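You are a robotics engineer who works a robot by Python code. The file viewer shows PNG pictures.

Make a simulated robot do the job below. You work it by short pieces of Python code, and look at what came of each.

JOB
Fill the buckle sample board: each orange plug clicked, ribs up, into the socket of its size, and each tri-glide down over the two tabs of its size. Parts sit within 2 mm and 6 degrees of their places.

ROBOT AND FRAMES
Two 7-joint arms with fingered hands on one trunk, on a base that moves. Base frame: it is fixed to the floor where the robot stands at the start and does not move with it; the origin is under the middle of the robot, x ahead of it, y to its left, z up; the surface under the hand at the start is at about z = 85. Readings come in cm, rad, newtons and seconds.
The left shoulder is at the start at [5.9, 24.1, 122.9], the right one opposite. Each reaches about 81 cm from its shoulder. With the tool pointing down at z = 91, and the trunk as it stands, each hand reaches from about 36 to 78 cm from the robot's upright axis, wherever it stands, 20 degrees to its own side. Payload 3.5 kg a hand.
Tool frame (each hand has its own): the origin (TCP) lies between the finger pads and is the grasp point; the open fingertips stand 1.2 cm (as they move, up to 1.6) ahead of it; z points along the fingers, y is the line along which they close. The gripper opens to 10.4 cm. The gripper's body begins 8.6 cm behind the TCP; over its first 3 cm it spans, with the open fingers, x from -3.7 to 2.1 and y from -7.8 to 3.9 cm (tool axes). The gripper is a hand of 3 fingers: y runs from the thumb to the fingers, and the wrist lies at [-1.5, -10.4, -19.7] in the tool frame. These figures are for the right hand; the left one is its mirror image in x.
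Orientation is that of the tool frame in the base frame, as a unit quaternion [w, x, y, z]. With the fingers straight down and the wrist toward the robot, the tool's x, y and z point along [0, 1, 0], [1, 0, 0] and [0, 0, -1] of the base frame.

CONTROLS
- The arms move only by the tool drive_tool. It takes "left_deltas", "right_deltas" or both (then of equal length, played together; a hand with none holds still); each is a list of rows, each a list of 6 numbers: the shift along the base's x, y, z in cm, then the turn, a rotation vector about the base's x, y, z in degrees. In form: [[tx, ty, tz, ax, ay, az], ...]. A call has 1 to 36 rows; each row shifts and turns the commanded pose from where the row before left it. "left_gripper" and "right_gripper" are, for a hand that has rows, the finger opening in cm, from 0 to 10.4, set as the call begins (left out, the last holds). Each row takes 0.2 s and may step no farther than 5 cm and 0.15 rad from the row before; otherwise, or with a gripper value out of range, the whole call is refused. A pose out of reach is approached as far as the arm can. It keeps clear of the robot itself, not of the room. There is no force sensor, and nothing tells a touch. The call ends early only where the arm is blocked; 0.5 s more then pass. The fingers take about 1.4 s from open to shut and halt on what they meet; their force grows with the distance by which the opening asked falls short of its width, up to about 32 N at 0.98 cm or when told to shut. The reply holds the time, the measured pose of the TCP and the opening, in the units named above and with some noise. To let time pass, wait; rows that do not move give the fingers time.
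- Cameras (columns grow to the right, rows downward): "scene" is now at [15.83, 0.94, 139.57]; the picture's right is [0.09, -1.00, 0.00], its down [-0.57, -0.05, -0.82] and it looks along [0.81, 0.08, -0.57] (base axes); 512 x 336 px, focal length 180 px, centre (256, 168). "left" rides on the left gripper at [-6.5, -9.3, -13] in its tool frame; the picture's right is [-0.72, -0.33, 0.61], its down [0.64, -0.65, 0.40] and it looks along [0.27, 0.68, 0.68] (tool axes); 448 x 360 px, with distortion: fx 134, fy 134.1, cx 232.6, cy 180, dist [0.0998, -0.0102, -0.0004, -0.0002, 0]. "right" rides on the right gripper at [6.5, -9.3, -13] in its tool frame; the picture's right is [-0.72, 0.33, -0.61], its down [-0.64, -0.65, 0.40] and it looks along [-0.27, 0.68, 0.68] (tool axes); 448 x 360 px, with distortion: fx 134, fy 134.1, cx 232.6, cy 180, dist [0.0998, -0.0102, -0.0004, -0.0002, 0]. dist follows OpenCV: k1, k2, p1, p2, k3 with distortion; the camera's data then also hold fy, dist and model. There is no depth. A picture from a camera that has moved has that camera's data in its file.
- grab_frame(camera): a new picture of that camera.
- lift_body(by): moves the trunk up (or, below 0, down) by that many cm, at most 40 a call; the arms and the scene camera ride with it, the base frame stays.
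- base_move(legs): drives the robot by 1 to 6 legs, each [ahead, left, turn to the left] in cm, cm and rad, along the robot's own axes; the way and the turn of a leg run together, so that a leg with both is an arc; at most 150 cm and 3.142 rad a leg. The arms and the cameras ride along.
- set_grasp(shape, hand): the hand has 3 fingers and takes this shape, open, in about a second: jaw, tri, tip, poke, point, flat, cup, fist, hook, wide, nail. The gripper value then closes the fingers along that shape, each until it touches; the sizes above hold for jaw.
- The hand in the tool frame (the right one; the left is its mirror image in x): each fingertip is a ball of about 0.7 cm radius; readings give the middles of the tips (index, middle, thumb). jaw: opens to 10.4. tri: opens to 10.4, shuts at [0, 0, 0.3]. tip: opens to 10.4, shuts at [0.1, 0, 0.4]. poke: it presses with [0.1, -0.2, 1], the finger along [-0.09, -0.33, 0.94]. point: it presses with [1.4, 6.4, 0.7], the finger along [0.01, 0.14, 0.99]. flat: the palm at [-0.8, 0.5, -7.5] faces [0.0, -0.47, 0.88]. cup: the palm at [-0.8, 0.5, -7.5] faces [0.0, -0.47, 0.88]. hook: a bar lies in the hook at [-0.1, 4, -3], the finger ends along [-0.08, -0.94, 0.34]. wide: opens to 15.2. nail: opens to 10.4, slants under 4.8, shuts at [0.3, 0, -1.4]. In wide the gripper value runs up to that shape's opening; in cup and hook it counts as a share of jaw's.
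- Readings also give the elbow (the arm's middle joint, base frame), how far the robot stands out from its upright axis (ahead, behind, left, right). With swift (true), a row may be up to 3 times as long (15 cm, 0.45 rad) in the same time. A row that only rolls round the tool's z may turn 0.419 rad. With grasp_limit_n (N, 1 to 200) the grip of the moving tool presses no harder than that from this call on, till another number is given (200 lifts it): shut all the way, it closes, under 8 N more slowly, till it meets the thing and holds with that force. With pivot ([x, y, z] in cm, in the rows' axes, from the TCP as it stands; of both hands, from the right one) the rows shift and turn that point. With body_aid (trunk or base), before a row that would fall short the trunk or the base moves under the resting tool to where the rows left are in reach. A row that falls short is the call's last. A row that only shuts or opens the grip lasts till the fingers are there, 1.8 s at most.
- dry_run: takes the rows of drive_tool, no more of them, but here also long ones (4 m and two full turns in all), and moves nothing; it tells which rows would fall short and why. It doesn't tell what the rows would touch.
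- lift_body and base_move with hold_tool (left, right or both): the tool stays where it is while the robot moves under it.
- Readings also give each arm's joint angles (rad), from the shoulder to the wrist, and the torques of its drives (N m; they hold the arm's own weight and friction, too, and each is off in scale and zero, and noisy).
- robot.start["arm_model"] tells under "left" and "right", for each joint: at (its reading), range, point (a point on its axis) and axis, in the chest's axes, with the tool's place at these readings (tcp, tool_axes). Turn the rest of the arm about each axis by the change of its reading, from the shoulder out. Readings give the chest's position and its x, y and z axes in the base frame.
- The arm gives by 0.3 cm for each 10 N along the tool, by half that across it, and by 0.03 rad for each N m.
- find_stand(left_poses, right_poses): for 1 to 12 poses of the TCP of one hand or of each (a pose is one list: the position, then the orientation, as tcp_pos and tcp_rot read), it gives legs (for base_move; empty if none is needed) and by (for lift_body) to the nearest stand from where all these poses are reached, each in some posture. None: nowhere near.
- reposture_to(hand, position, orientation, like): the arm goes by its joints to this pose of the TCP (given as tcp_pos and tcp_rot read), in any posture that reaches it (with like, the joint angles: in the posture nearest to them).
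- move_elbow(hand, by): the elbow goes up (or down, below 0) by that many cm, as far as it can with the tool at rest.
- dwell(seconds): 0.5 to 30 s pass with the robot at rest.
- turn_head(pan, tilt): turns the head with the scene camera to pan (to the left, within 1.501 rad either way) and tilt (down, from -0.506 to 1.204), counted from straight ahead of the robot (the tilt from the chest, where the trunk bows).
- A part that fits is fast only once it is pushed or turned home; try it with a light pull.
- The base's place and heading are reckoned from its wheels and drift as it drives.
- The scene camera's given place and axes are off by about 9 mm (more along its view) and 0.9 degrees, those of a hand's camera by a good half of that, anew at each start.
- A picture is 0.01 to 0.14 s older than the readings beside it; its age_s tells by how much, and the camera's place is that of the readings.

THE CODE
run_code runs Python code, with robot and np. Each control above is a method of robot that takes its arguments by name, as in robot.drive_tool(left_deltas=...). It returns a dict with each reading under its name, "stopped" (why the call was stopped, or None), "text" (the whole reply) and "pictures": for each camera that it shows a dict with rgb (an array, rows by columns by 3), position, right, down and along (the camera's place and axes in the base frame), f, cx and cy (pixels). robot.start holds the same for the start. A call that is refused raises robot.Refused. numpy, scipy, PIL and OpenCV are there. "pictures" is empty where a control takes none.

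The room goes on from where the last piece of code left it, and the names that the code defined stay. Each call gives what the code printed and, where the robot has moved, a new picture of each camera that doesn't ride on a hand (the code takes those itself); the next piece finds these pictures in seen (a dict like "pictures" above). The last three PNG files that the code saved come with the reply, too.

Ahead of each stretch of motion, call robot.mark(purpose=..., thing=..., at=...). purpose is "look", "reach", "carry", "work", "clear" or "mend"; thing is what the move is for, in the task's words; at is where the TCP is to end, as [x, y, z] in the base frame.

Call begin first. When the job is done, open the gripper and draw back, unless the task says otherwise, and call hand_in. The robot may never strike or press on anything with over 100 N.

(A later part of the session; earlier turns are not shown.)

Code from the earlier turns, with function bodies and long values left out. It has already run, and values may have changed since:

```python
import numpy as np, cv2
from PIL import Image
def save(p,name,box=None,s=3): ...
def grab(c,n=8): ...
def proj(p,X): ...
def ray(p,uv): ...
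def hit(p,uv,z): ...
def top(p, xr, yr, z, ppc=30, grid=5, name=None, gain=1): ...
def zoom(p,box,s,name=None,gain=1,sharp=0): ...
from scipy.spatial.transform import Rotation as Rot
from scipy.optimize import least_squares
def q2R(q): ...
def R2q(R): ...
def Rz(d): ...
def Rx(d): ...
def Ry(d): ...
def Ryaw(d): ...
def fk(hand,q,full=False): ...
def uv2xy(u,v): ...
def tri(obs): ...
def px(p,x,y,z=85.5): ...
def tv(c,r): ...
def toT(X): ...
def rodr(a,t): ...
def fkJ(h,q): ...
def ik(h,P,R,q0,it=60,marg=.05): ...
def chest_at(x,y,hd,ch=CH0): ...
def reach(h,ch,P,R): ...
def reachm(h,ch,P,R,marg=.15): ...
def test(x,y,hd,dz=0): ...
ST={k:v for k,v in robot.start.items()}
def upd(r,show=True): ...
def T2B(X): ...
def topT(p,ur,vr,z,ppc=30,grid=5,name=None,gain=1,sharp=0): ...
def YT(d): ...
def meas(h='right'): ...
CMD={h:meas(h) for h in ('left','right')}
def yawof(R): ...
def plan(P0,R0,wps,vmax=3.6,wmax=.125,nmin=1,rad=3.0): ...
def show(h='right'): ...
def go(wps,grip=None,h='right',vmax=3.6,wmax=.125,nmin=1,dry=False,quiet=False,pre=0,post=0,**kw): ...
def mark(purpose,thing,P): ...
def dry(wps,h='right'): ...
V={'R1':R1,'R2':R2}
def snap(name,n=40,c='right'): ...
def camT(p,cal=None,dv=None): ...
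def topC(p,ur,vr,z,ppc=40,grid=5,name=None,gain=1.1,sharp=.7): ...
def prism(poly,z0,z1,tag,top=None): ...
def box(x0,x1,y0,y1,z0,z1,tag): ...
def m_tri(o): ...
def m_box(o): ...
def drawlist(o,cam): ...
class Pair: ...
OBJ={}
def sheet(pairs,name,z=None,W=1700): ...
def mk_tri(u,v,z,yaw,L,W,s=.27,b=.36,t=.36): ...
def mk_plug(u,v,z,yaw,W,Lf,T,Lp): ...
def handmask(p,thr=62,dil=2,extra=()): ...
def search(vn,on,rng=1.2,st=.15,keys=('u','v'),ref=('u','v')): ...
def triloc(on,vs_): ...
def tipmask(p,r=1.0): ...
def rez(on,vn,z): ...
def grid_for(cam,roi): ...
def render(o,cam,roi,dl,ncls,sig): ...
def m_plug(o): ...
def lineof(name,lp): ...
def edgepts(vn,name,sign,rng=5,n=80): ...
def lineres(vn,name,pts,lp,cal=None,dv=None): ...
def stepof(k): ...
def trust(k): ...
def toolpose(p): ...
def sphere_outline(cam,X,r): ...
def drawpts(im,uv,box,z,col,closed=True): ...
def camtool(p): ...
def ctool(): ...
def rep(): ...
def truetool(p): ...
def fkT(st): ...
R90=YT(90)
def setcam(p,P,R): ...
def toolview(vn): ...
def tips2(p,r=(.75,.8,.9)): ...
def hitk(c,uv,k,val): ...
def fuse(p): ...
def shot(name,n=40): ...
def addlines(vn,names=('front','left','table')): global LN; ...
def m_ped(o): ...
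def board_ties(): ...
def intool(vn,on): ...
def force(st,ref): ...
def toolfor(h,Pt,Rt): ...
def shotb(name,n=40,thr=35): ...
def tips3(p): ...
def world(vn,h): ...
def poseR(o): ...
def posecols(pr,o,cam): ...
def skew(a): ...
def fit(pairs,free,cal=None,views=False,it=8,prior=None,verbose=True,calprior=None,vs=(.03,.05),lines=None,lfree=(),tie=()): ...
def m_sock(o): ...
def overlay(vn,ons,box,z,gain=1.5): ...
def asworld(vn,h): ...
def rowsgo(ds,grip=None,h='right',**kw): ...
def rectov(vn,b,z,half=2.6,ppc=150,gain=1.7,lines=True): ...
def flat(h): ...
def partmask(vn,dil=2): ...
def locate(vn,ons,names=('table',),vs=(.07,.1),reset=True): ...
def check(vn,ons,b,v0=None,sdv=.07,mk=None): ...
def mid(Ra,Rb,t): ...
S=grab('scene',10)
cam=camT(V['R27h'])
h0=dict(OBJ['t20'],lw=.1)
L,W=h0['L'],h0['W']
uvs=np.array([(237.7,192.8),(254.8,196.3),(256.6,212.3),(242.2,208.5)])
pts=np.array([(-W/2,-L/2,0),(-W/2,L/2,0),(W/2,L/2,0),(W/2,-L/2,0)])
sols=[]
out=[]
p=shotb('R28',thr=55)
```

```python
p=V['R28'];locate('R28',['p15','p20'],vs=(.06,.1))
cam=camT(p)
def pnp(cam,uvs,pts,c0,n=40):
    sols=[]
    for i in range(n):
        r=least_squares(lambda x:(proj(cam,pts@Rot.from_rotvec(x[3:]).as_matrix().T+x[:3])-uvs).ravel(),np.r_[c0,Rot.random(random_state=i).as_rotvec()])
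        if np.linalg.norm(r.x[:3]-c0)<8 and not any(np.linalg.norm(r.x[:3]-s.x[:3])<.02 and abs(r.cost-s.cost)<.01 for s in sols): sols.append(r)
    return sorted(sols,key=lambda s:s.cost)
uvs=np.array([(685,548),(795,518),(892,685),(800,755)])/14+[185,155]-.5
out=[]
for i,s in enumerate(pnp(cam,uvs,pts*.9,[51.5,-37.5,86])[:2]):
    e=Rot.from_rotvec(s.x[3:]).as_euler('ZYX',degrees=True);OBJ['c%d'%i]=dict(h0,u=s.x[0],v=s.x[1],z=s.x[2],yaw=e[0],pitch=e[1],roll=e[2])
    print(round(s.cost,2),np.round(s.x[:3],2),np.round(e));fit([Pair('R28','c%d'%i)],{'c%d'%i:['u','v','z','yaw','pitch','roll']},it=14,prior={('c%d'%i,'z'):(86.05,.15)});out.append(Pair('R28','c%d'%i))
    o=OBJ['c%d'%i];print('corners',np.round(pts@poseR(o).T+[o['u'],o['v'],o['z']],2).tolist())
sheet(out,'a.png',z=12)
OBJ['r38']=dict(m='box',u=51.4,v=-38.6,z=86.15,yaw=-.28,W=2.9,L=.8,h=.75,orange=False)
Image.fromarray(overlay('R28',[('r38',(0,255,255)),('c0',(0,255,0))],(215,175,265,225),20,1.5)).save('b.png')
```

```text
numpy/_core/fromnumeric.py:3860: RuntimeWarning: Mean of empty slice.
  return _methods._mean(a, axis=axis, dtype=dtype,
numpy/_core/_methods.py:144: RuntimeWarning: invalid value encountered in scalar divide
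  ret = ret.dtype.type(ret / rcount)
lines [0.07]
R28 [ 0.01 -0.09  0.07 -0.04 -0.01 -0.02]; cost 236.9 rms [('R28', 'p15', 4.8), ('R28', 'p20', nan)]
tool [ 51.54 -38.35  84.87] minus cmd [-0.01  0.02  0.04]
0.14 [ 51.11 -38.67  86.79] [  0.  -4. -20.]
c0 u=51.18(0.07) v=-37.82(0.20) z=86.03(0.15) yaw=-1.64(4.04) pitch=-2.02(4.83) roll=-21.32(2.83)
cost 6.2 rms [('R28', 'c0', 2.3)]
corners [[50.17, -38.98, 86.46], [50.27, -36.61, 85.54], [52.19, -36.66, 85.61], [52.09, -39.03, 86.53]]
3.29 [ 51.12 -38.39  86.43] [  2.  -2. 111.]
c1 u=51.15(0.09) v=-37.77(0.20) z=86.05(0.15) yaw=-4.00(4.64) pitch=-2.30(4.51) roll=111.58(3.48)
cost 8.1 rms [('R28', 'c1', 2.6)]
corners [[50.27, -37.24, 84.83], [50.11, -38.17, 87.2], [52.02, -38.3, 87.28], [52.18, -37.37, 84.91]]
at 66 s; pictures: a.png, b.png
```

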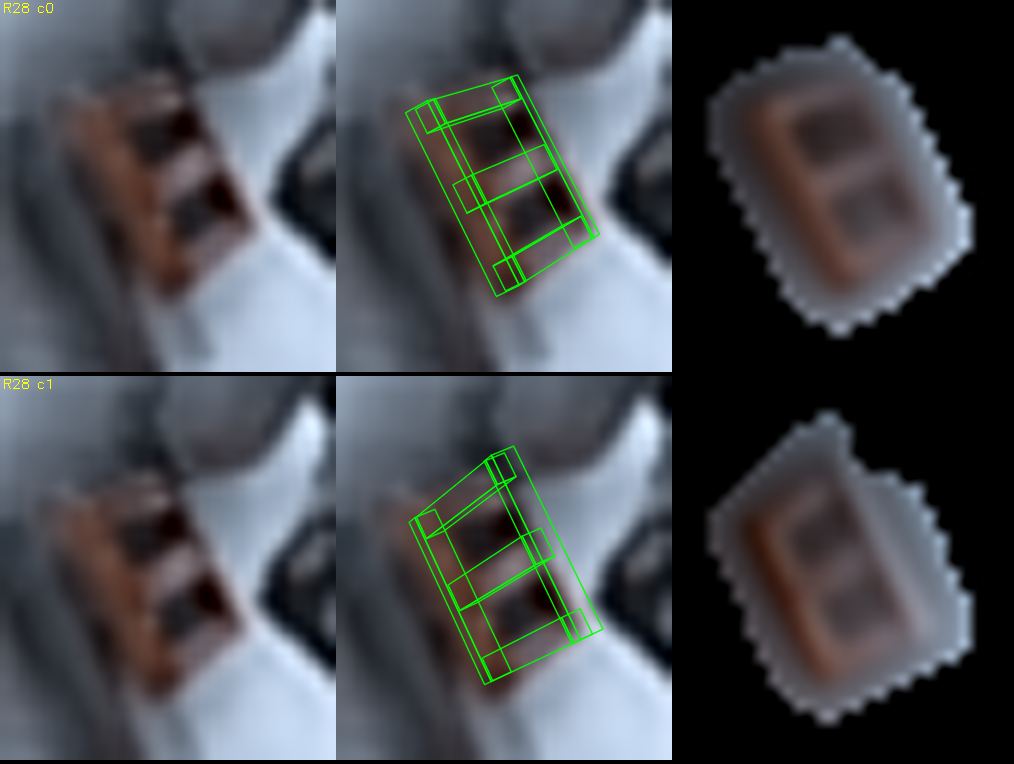

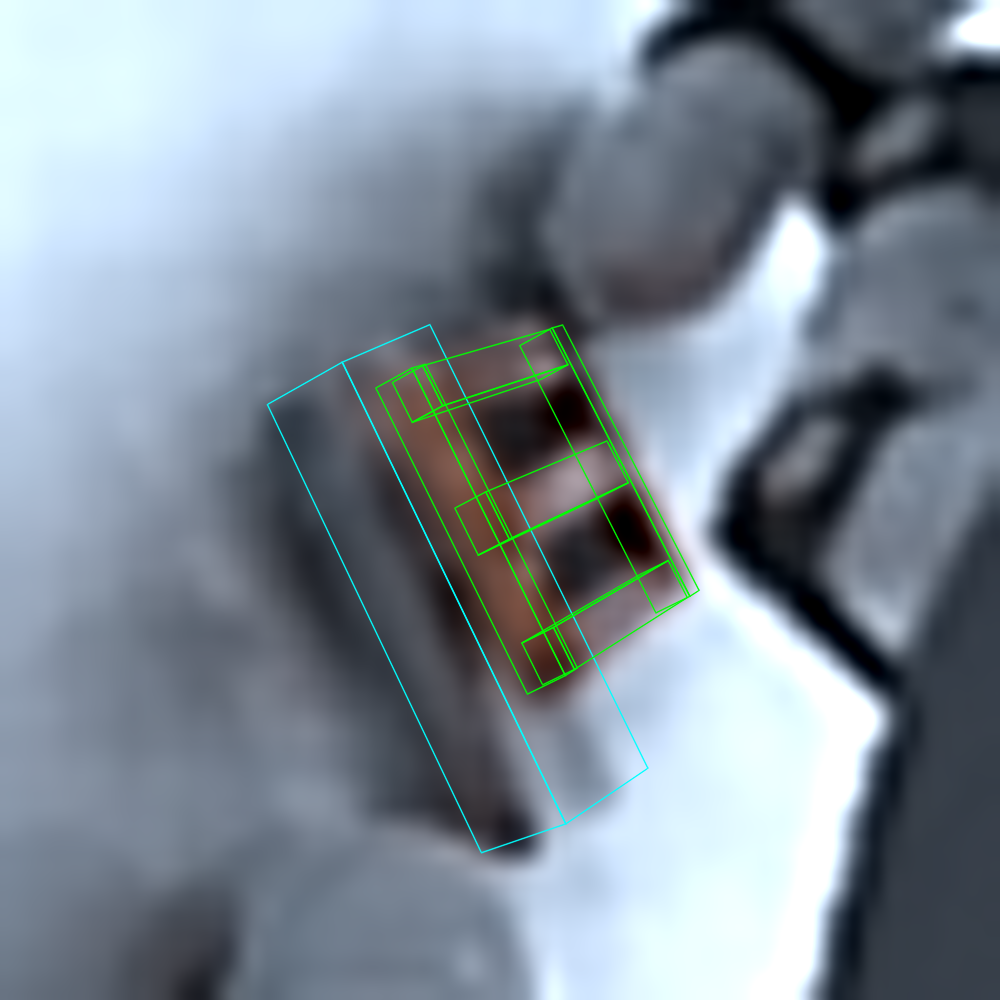

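```python
OBJ['t20l']=dict(OBJ['c0'])
P0,Rc=CMD['right'];Rg=YT(178.4);G=np.array([51.13,-37.15,84.78])
w=[(P0+[0,0,1.6],Rc),([G[0],G[1],86.5],mid(Rc,Rg,.96)),([G[0],G[1],85.9],Rg)]
dry(w+[(G,Rg)]);mark('mend','20 mm tri-glide',G)
go(w,vmax=1.2,wmax=.14);rep()
p=shotb('R29',thr=55);locate('R29',['p15','p38'],vs=(.06,.1))
OBJ['t20l']['lw']=.1
fit([Pair('R28','t20l'),Pair('R29','t20l')],{'t20l':['u','v','z','yaw','pitch','roll']},it=10)
print(intool('R29','t20l'))
Image.fromarray(overlay('R29',[('r38',(0,255,255)),('t20l',(0,255,0))],(200,165,270,240),14,1.5)).save('b.png')
```

```text
every row is in reach
right fingertips at the last pose, as now bent (base frame): [[57.6, -20.0, 86.2], [60.4, -18.1, 89.5], [63.1, -18.3, 86.3]]
t 68.5 stop None P [ 51.15 -37.01  85.73] yaw 178.2 err [ 0.02  0.14 -0.17] [ 0.2  0.1 -0.2] open 4.19
   cam-tool [ 51.14 -37.23  86.04] err [ 0.01 -0.08  0.14] [ 0.07  0.29 -0.09] tips [0.07, 2.83, -1.4] [0.1, -2.95, -1.47] tq [3.22, 11.35, 4.42, 0.42, 0.15, -0.48, -0.11]
lines [0.18]
R29 [-0.03  0.09  0.05  0.07  0.14 -0.01]; cost 262.3 rms [('R29', 'p15', 3.6), ('R29', 'p38', 4.7)]
tool [ 51.17 -37.06  85.85] minus cmd [ 0.04  0.09 -0.05]
t20l u=51.18(0.06) v=-37.87(0.09) z=86.04(0.11) yaw=-0.58(2.05) pitch=-1.00(2.29) roll=-22.45(1.51)
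cost 13.4 rms [('R28', 't20l', 2.2), ('R29', 't20l', 2.3)]
[ 0.81063359 -0.02924065 -0.19106051]
at 68 s; pictures: scene, b.png
```

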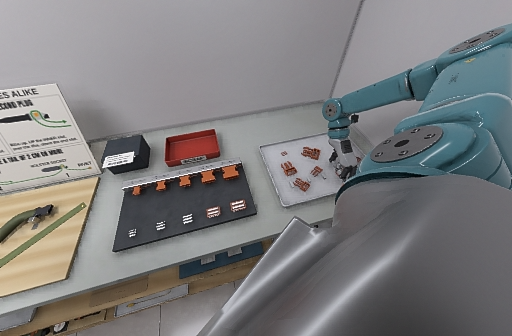

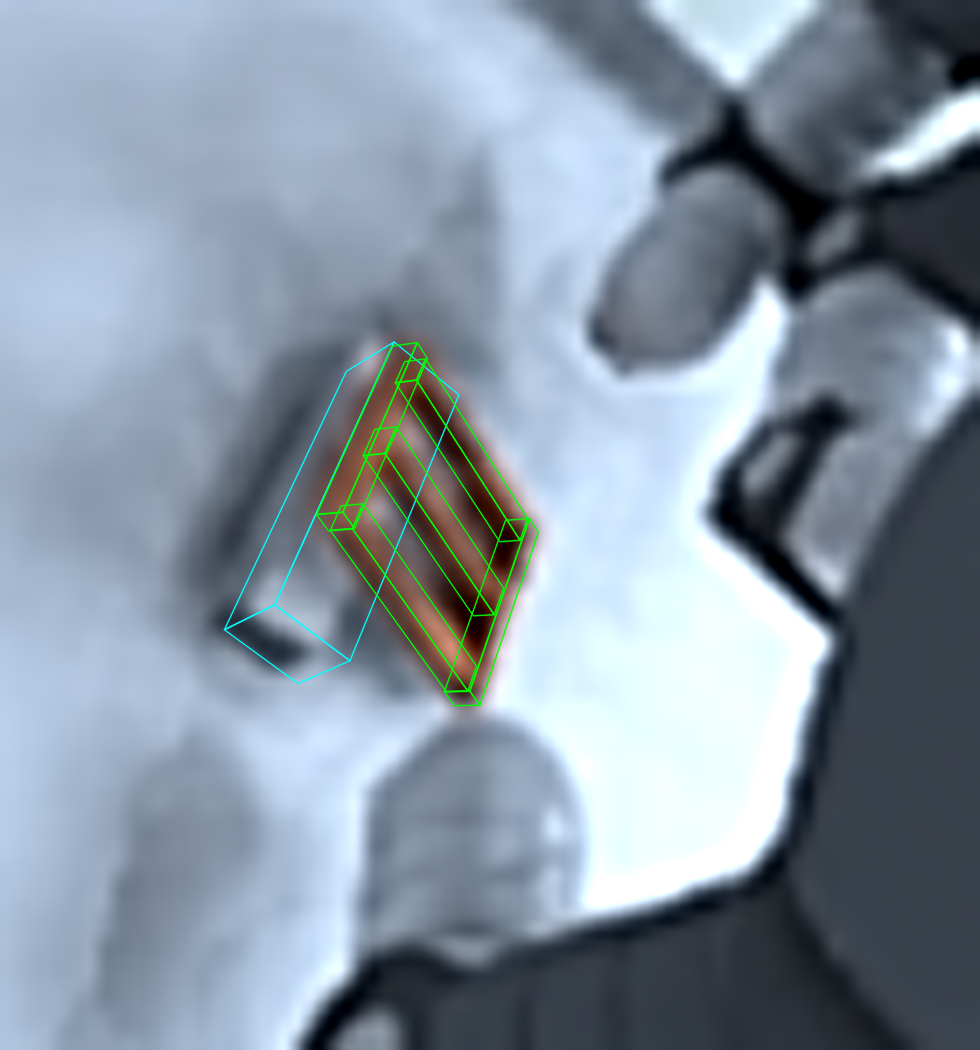

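```python
import inspect
p=shotb('R30',thr=58)
bx=(180,140,290,250)
Image.fromarray(np.hstack([zoom(V['R30'],bx,8,None,1.7,1),overlay('R30',[('t20l',(0,255,0)),('r38',(0,255,255))],bx,8,1.7)])).save('a.png')
Image.fromarray(np.clip(V['R30']['rgb'],0,255).astype(np.uint8)).resize((1344,1080),Image.BICUBIC).save('b.png')
print(p['st']['right_fingertips'])
```

```text
[[0.07, 2.83, -1.4], [-0.9, -0.43, -4.71], [0.1, -2.95, -1.47]]
at 68 s; pictures: a.png, b.png
```

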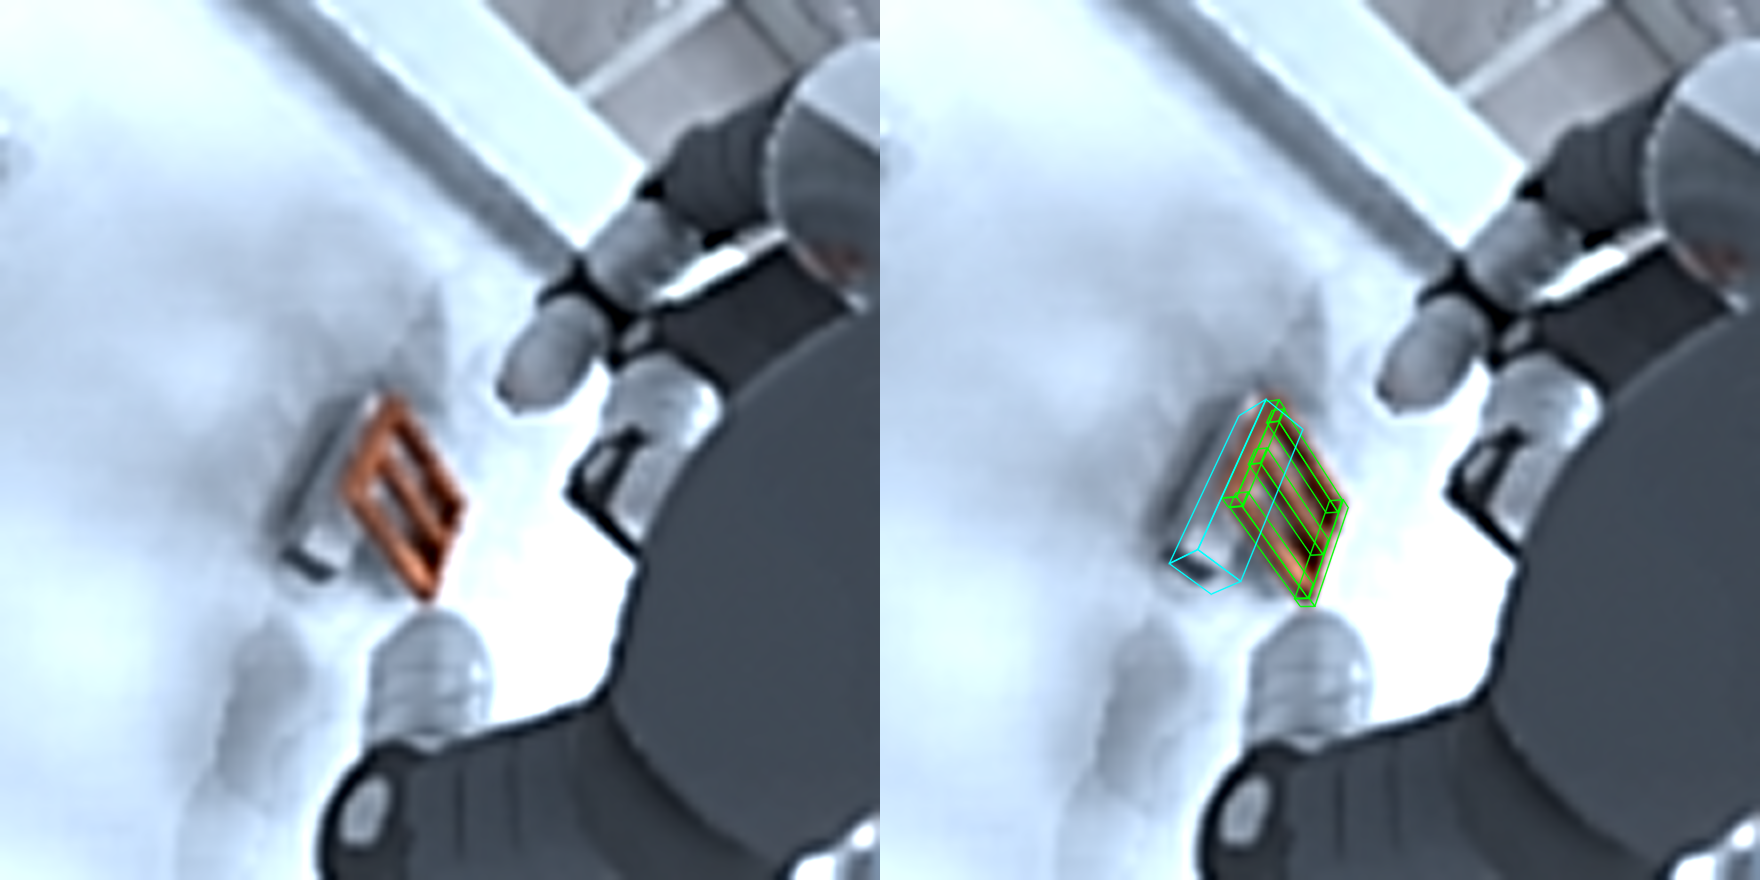

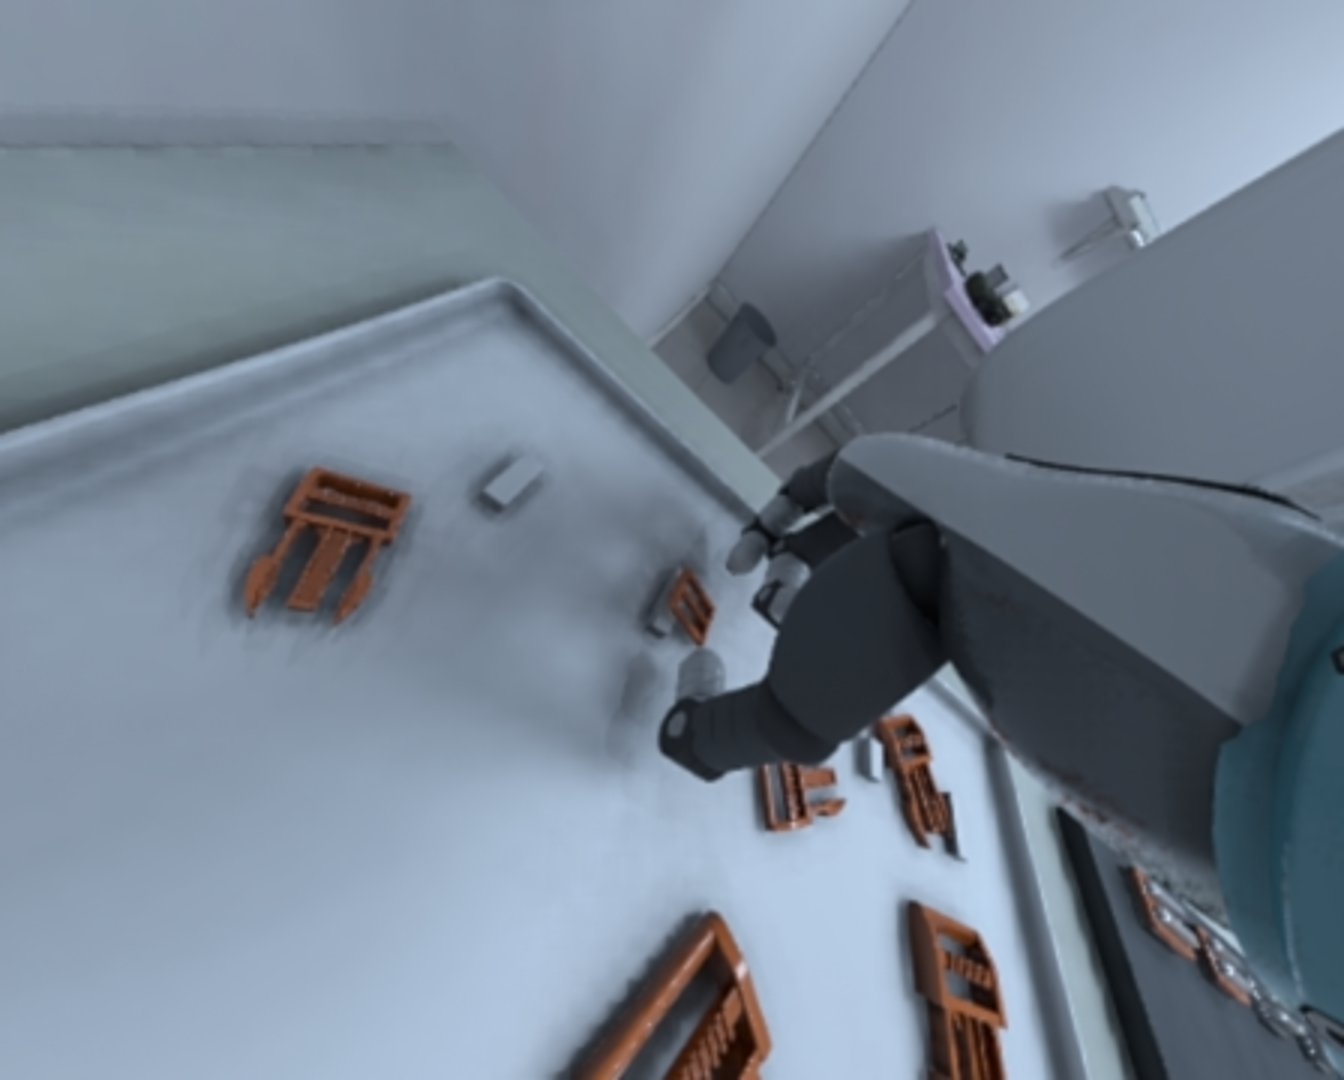

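```python
mark('mend','20 mm tri-glide',(51.13,-37.25,84.8))
go([((51.13,-37.25,84.8),CMD['right'][1])],grip=3.2,vmax=.6,post=1)
print(force(ST,V['R30']['st']),ST['right_fingertips'])
p=shotb('R31',thr=58)
locate('R31',['t20l','p15','r25'])
bx=(190,170,270,240)
Image.fromarray(np.hstack([zoom(V['R31'],bx,11,None,1.7,1),overlay('R31',[('t20l',(0,255,0)),('r38',(0,255,255))],bx,11,1.7)])).save('a.png')
print(intool('R31','t20l'))
```

```text
t 69.7 stop None P [ 51.18 -37.08  84.76] yaw 178.1 err [ 0.05  0.17 -0.04] [ 0.2  0.1 -0.3] open 3.15
[-0.  -0.3 -0. ] [[0.18, 2.25, -1.39], [-0.9, -0.43, -4.71], [0.25, -2.39, -1.51]]
lines [0.07]
R31 [-0.04  0.04 -0.    0.03  0.05 -0.05]; cost 147.2 rms [('R31', 't20l', 2.6), ('R31', 'p15', 3.9), ('R31', 'r25', 4.6)]
tool [ 51.07 -37.17  84.82] minus cmd [-0.06  0.08  0.02]
[ 0.69917498 -0.11962415 -1.21768614]
at 70 s; pictures: scene, a.png
```

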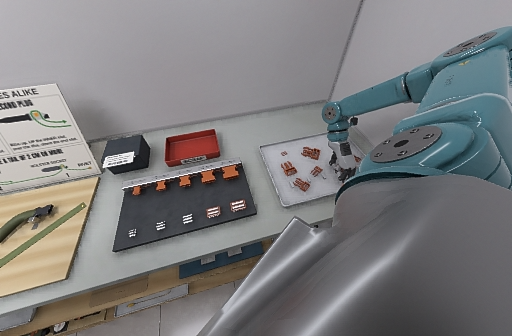

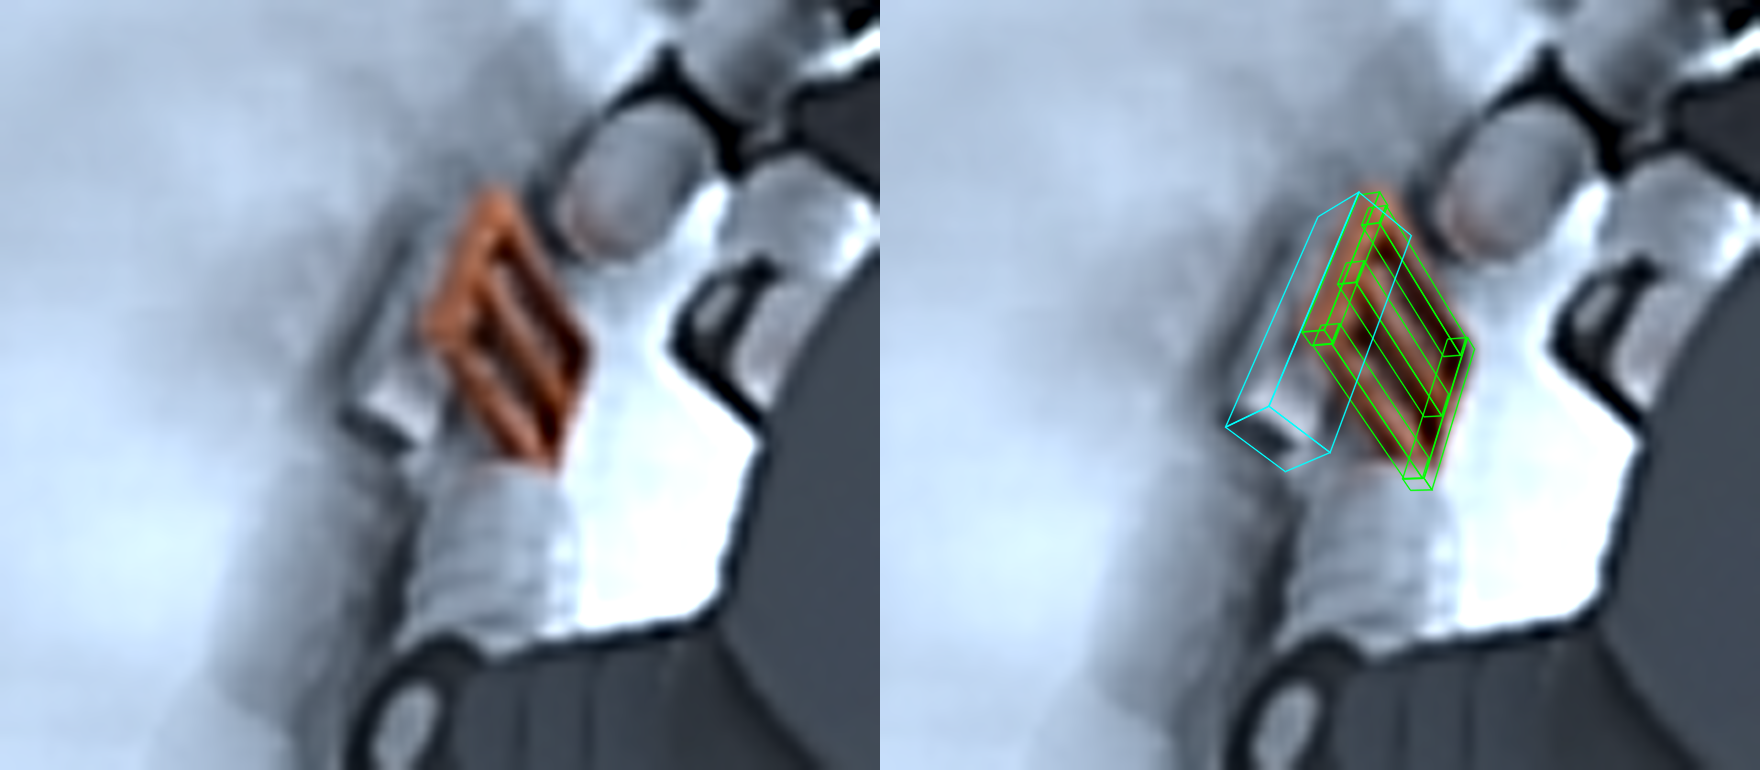

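```python
rowsgo([[0,0,0]],grip=0,grasp_limit_n=3)
print(ST['right_fingertips'])
def toh(vn,on):
    P,R=truetool(V[vn]);o=OBJ[on];Rr=R@R90.T
    X=Rr.T@(np.array([o[k] for k in 'uvz'])-P);e=Rot.from_matrix(Rr.T@poseR(o)).as_euler('ZYX',degrees=True)
    h=dict(o);h.update(u=X[0],v=X[1],z=X[2],yaw=e[0],pitch=e[1],roll=e[2]);return h
OBJ['h']=toh('R31','t20l');print({k:round(OBJ['h'][k],2) for k in ['u','v','z','yaw','pitch','roll']})
def held(vn,thr=58,sdv=.07,bx=(190,170,270,240),show=True,prior={}):
    p=shotb(vn,thr=thr)
    t=p['st']['right_fingertips'];v0=(t[0][1]+t[2][1])/2
    fit([Pair(vn+'h','h')],{'h':['u','z']},it=4,verbose=False)
    fit([Pair(vn+'h','h')],{'h':['u','v','z','yaw','pitch','roll']},it=6,prior={('h','v'):(v0,sdv),**prior})
    z=int(880/(bx[2]-bx[0]))
    if show: Image.fromarray(np.hstack([zoom(V[vn],bx,z,None,1.7,1),overlay(vn+'h',[('h',(0,255,0))],bx,z,1.7)])).save('a.png')
held('R32')
```

```text
t 71.2 stop None P [ 51.19 -37.05  84.76] yaw 178.1 err [ 0.06  0.2  -0.04] [ 0.1  0.2 -0.3] open 1.51
[[0.26, 1.47, -1.22], [-0.83, -0.36, -5.26], [0.15, -1.72, -1.51]]
{'u': np.float64(-0.7), 'v': np.float64(-0.12), 'z': np.float64(1.22), 'yaw': np.float64(-88.72), 'pitch': np.float64(-1.29), 'roll': np.float64(-22.59)}
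h u=-0.77(0.09) v=-0.13(0.07) z=1.18(0.13) yaw=-89.94(3.89) pitch=1.66(5.59) roll=-27.51(4.25)
cost 5.1 rms [('R32h', 'h', 2.2)]
at 71 s; pictures: scene, a.png
```

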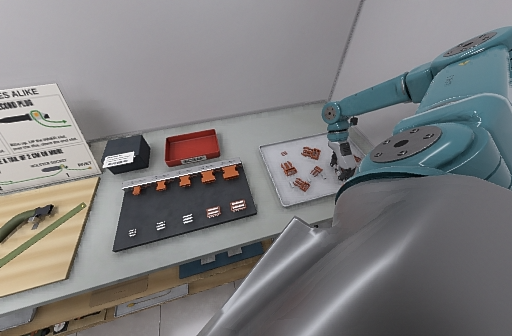

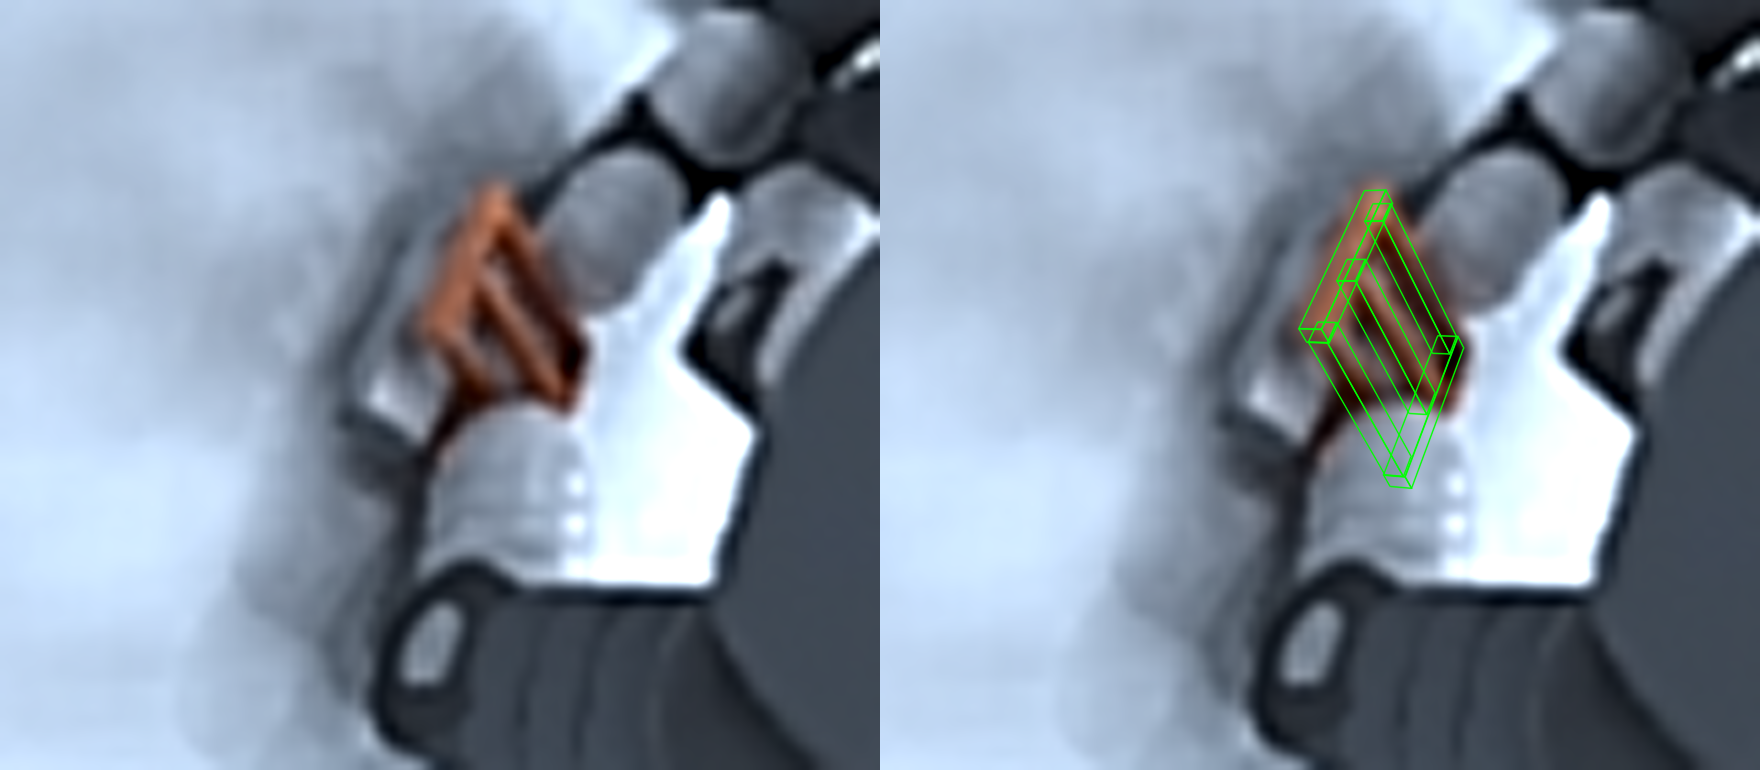

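```python
rowsgo([[0,0,.5],[0,0,.7],[0,0,.5]])
print(ST['right_fingertips'])
held('R33')
```

```text
t 72.3 stop None P [ 51.11 -37.24  86.45] yaw 178.1 err [-0.02  0.01 -0.05] [ 0.2  0.1 -0.3] open 1.45
[[0.26, 1.47, -1.22], [-0.91, -0.5, -5.34], [0.15, -1.72, -1.51]]
h u=-0.76(0.10) v=-0.12(0.07) z=1.17(0.12) yaw=-83.20(3.25) pitch=2.64(4.43) roll=-21.02(3.84)
cost 23.6 rms [('R33h', 'h', 4.6)]
at 72 s; pictures: scene, a.png
```

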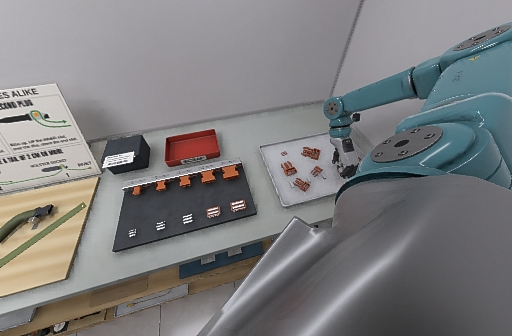

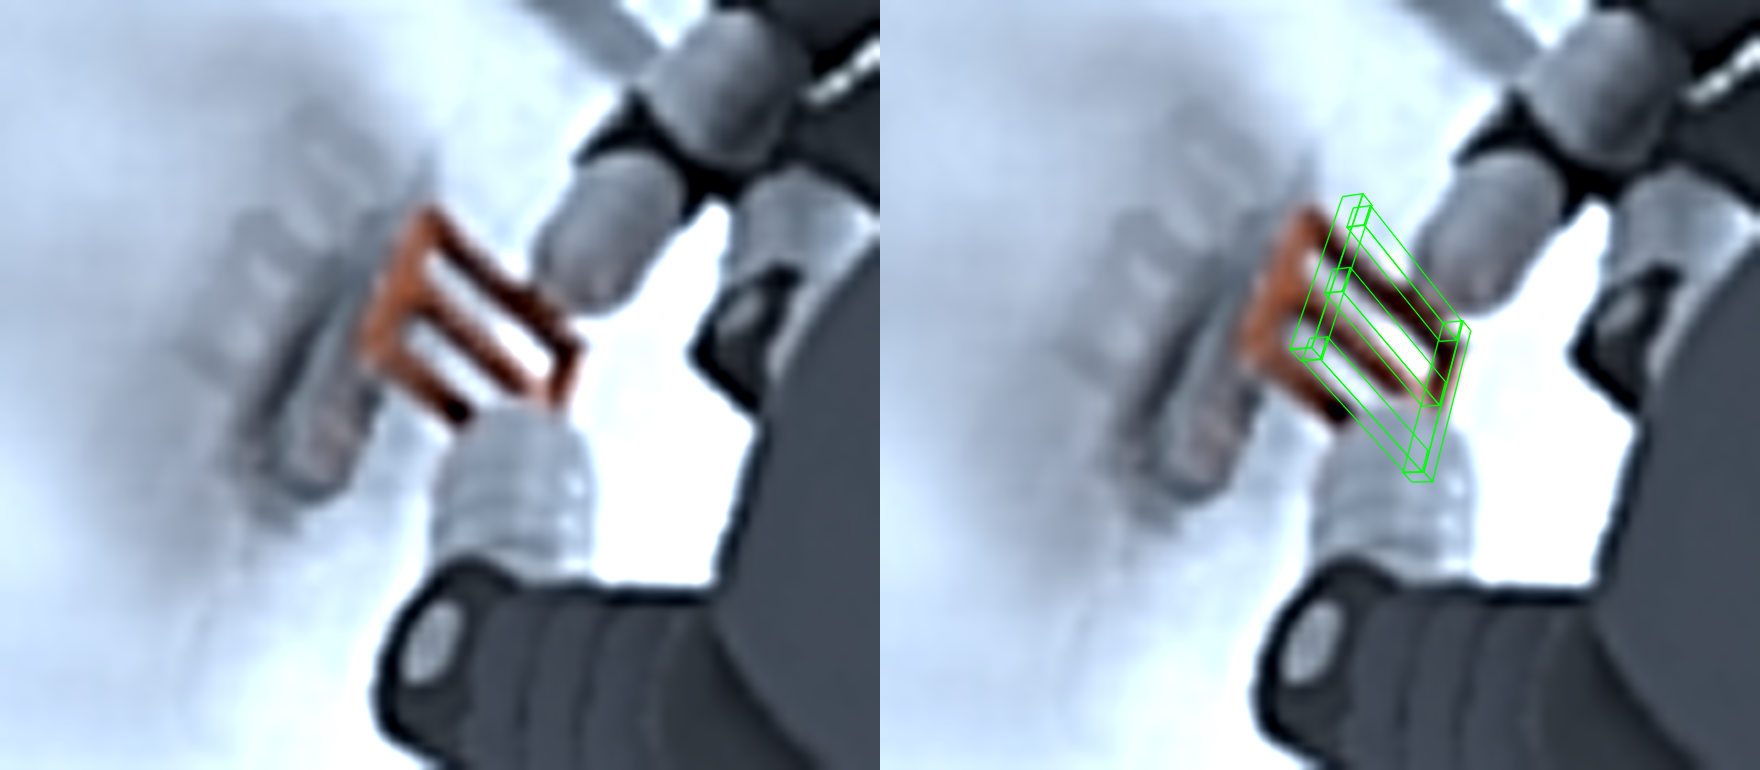

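```python
best=[]
h0=dict(OBJ['h'])
for roll in (-10,0,10,20,30):
    OBJ['h']=dict(h0,roll=roll,yaw=-90,pitch=2,u=-.25-.55*np.cos(np.radians(roll)),z=.95-.55*np.sin(np.radians(roll)),v=-.12)
    fit([Pair('R33h','h')],{'h':['u','z']},it=4,verbose=False)
    c=fit([Pair('R33h','h')],{'h':['u','v','z','yaw','pitch','roll']},it=12,prior={('h','v'):(-.12,.07)})
    best.append((c,dict(OBJ['h'])))
OBJ['h']=min(best,key=lambda x:x[0])[1]
bx=(190,170,270,240)
Image.fromarray(np.hstack([zoom(V['R33'],bx,11,None,1.7,1),overlay('R33h',[('h',(0,255,0))],bx,11,1.7)])).save('a.png')
```

```text
h u=-0.80(0.08) v=-0.12(0.07) z=0.69(0.12) yaw=-88.17(2.65) pitch=1.40(4.03) roll=-3.12(3.51)
cost 8.1 rms [('R33h', 'h', 2.4)]
h u=-0.80(0.08) v=-0.12(0.07) z=0.68(0.12) yaw=-88.16(2.74) pitch=1.57(4.00) roll=-3.27(3.57)
cost 8.1 rms [('R33h', 'h', 2.4)]
h u=-0.80(0.08) v=-0.12(0.07) z=0.69(0.12) yaw=-88.17(2.65) pitch=1.47(4.03) roll=-3.14(3.51)
cost 8.1 rms [('R33h', 'h', 2.4)]
h u=-0.80(0.08) v=-0.12(0.07) z=0.69(0.12) yaw=-88.24(2.78) pitch=1.57(3.94) roll=-3.02(3.50)
cost 8.1 rms [('R33h', 'h', 2.4)]
h u=-0.93(0.07) v=-0.12(0.07) z=1.22(0.12) yaw=-88.71(4.63) pitch=5.21(8.24) roll=26.51(7.59)
cost 19.0 rms [('R33h', 'h', 3.6)]
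at 72 s; pictures: a.png
```

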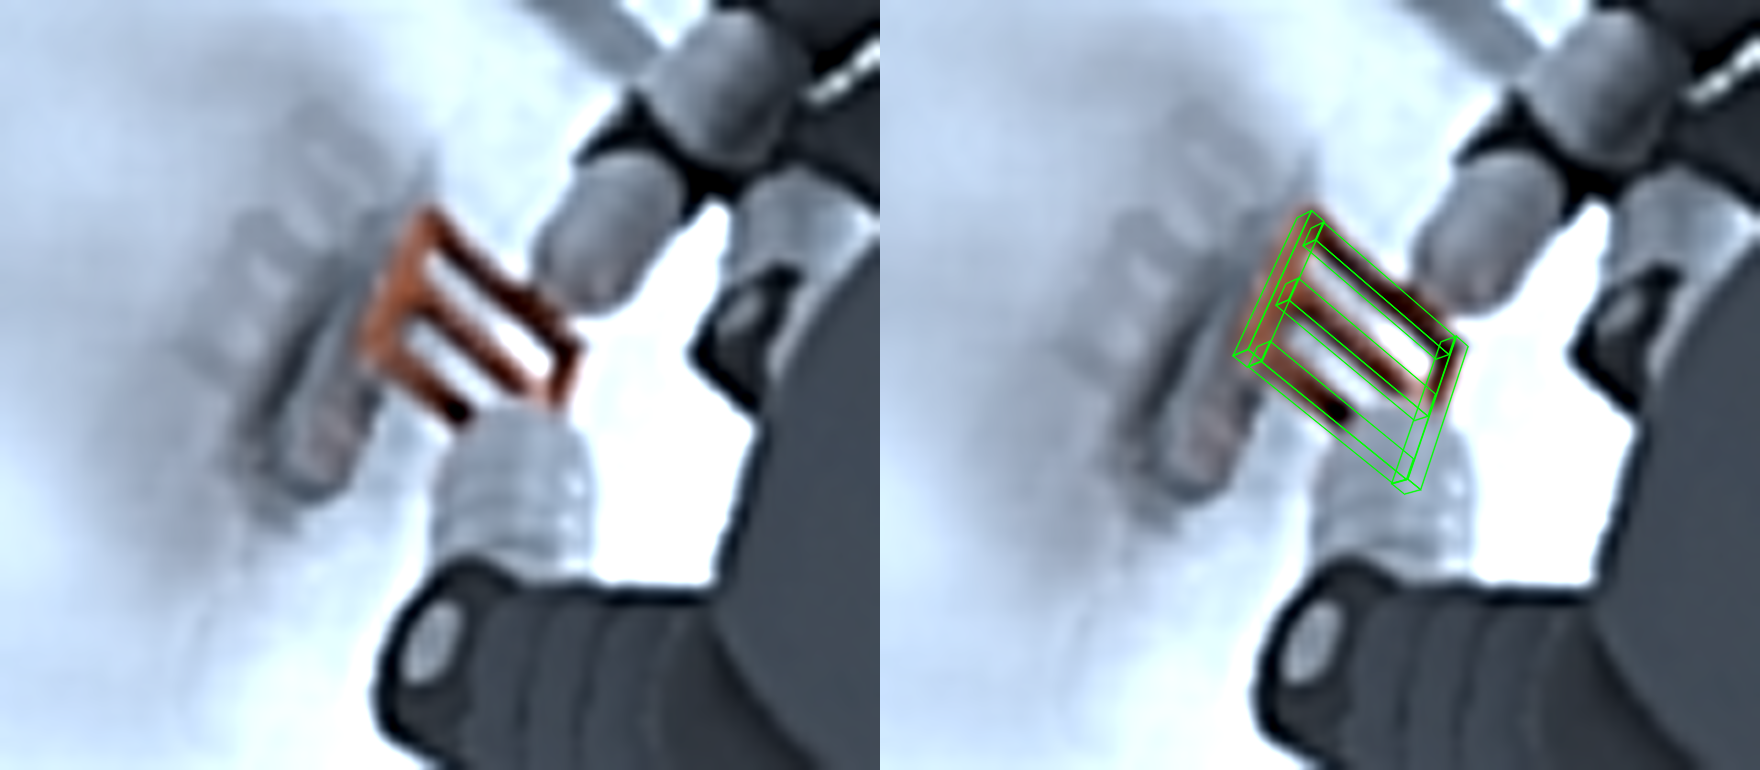

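```python
mark('mend','20 mm tri-glide',(51.3,-37.85,85.62))
rowsgo([[.1,-.35,-.2],[.07,-.25,-.45],[0,0,-.23]])
held('R34')
locate('R34',['p15','r25'])
print(world('R34',OBJ['h'])[::2],force(ST,V['R33']['st']))
bx=(190,170,270,240)
Image.fromarray(np.hstack([zoom(V['R34'],bx,11,None,1.7,1),overlay('R34',[(asworld('R34',OBJ['h']),(0,255,0)),('r38',(0,255,255))],bx,11,1.7)])).save('a.png')
```

```text
t 73.1 stop None P [ 51.3  -37.79  85.58] yaw 178.1 err [-0.    0.06 -0.04] [ 0.2  0.1 -0.3] open 1.45
h u=-0.77(0.08) v=-0.13(0.07) z=0.70(0.13) yaw=-89.28(3.26) pitch=0.67(4.18) roll=-5.71(4.36)
cost 8.6 rms [('R34h', 'h', 2.6)]
lines [0.18]
R34 [ 0.04  0.03  0.06  0.05  0.13 -0.13]; cost 106.7 rms [('R34', 'p15', 3.6), ('R34', 'r25', 4.5)]
tool [ 51.26 -37.76  85.57] minus cmd [-0.04  0.09 -0.05]
(array([ 51.36202672, -38.54174259,  86.27234384]), array([-1.10882003,  0.92928736, -5.45126498])) [0.3 0.3 1.4]
at 73 s; pictures: scene, a.png
```

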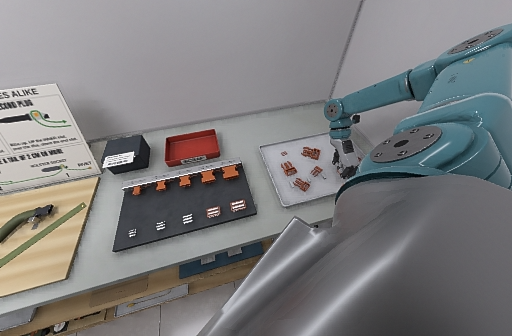

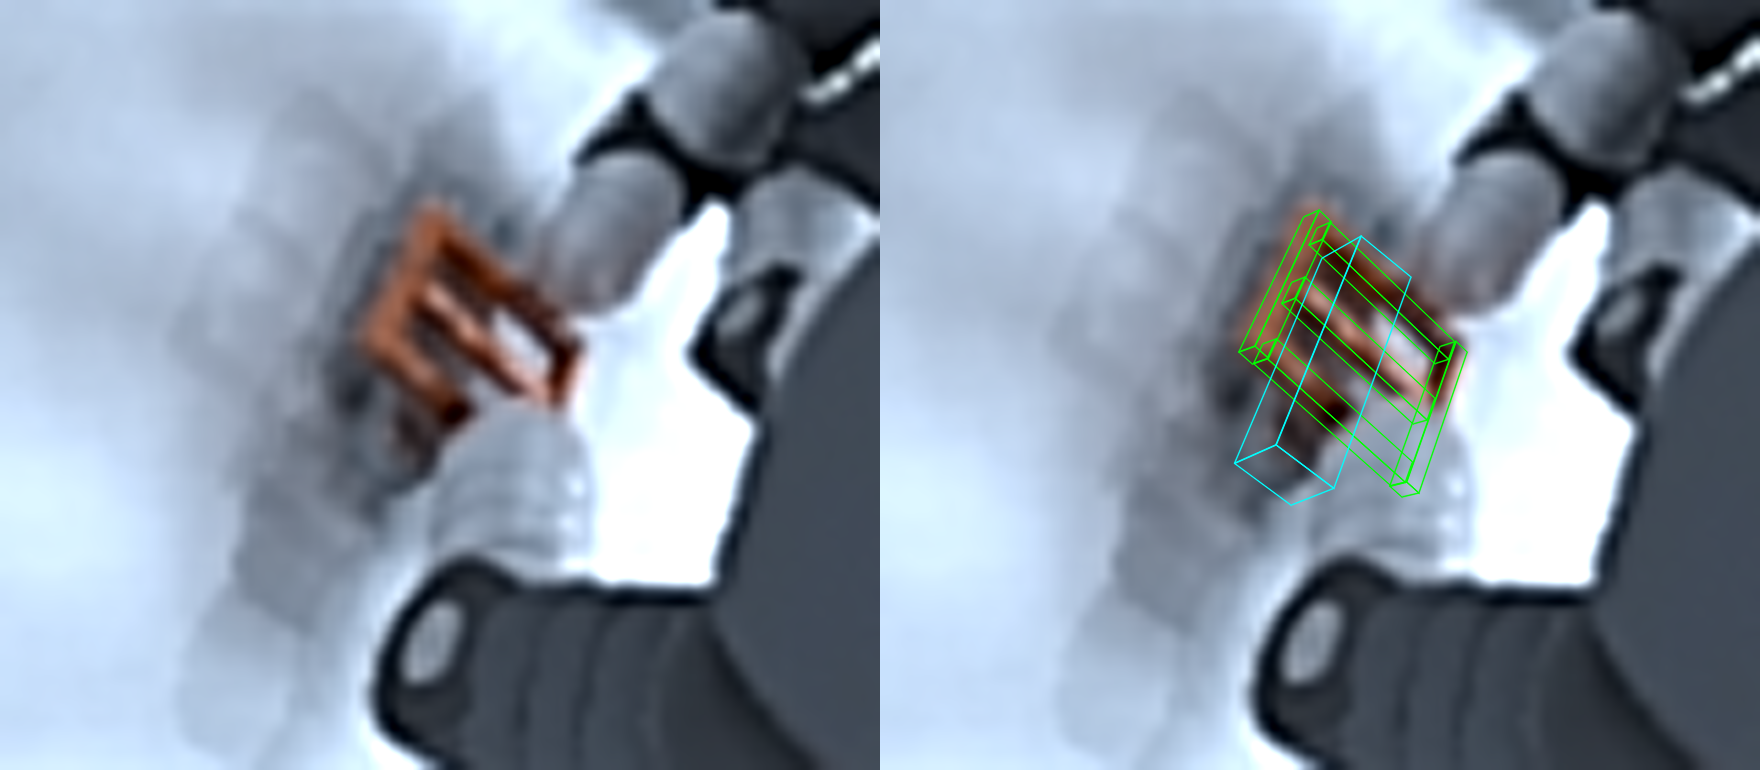

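```python
rowsgo([[0,0,0]],grip=4.5,grasp_limit_n=200)
OBJ['t20r']=flat(asworld('R34',OBJ['h']))
p=shotb('R35',thr=58);locate('R35',['p15','r25'])
fit([Pair('R35','t20r')],{'t20r':['u','v','yaw']},it=6)
fit([Pair('R35','t20r')],{'t20r':['u','v','z','yaw','pitch','roll']},it=6,prior={('t20r','z'):(86.28,.05)})
bx=(190,170,270,240)
Image.fromarray(np.hstack([zoom(V['R35'],bx,11,None,1.7,1),overlay('R35',[('t20r',(0,255,0)),('r38',(0,255,255))],bx,11,1.7)])).save('a.png')
```

```text
t 74.4 stop None P [ 51.29 -37.81  85.59] yaw 178.1 err [-0.01  0.04 -0.03] [ 0.2  0.1 -0.3] open 4.4
lines [0.25]
R35 [ 0.03  0.02  0.06  0.03  0.11 -0.12]; cost 110.7 rms [('R35', 'p15', 3.7), ('R35', 'r25', 4.4)]
tool [ 51.24 -37.78  85.58] minus cmd [-0.06  0.07 -0.04]
t20r u=51.31(0.05) v=-38.58(0.05) yaw=-0.67(2.00)
cost 6.9 rms [('R35', 't20r', 2.0)]
t20r u=51.32(0.07) v=-38.59(0.06) z=86.28(0.05) yaw=-0.85(2.61) pitch=0.14(2.49) roll=0.11(3.10)
cost 6.8 rms [('R35', 't20r', 2.0)]
at 74 s; pictures: scene, a.png
```

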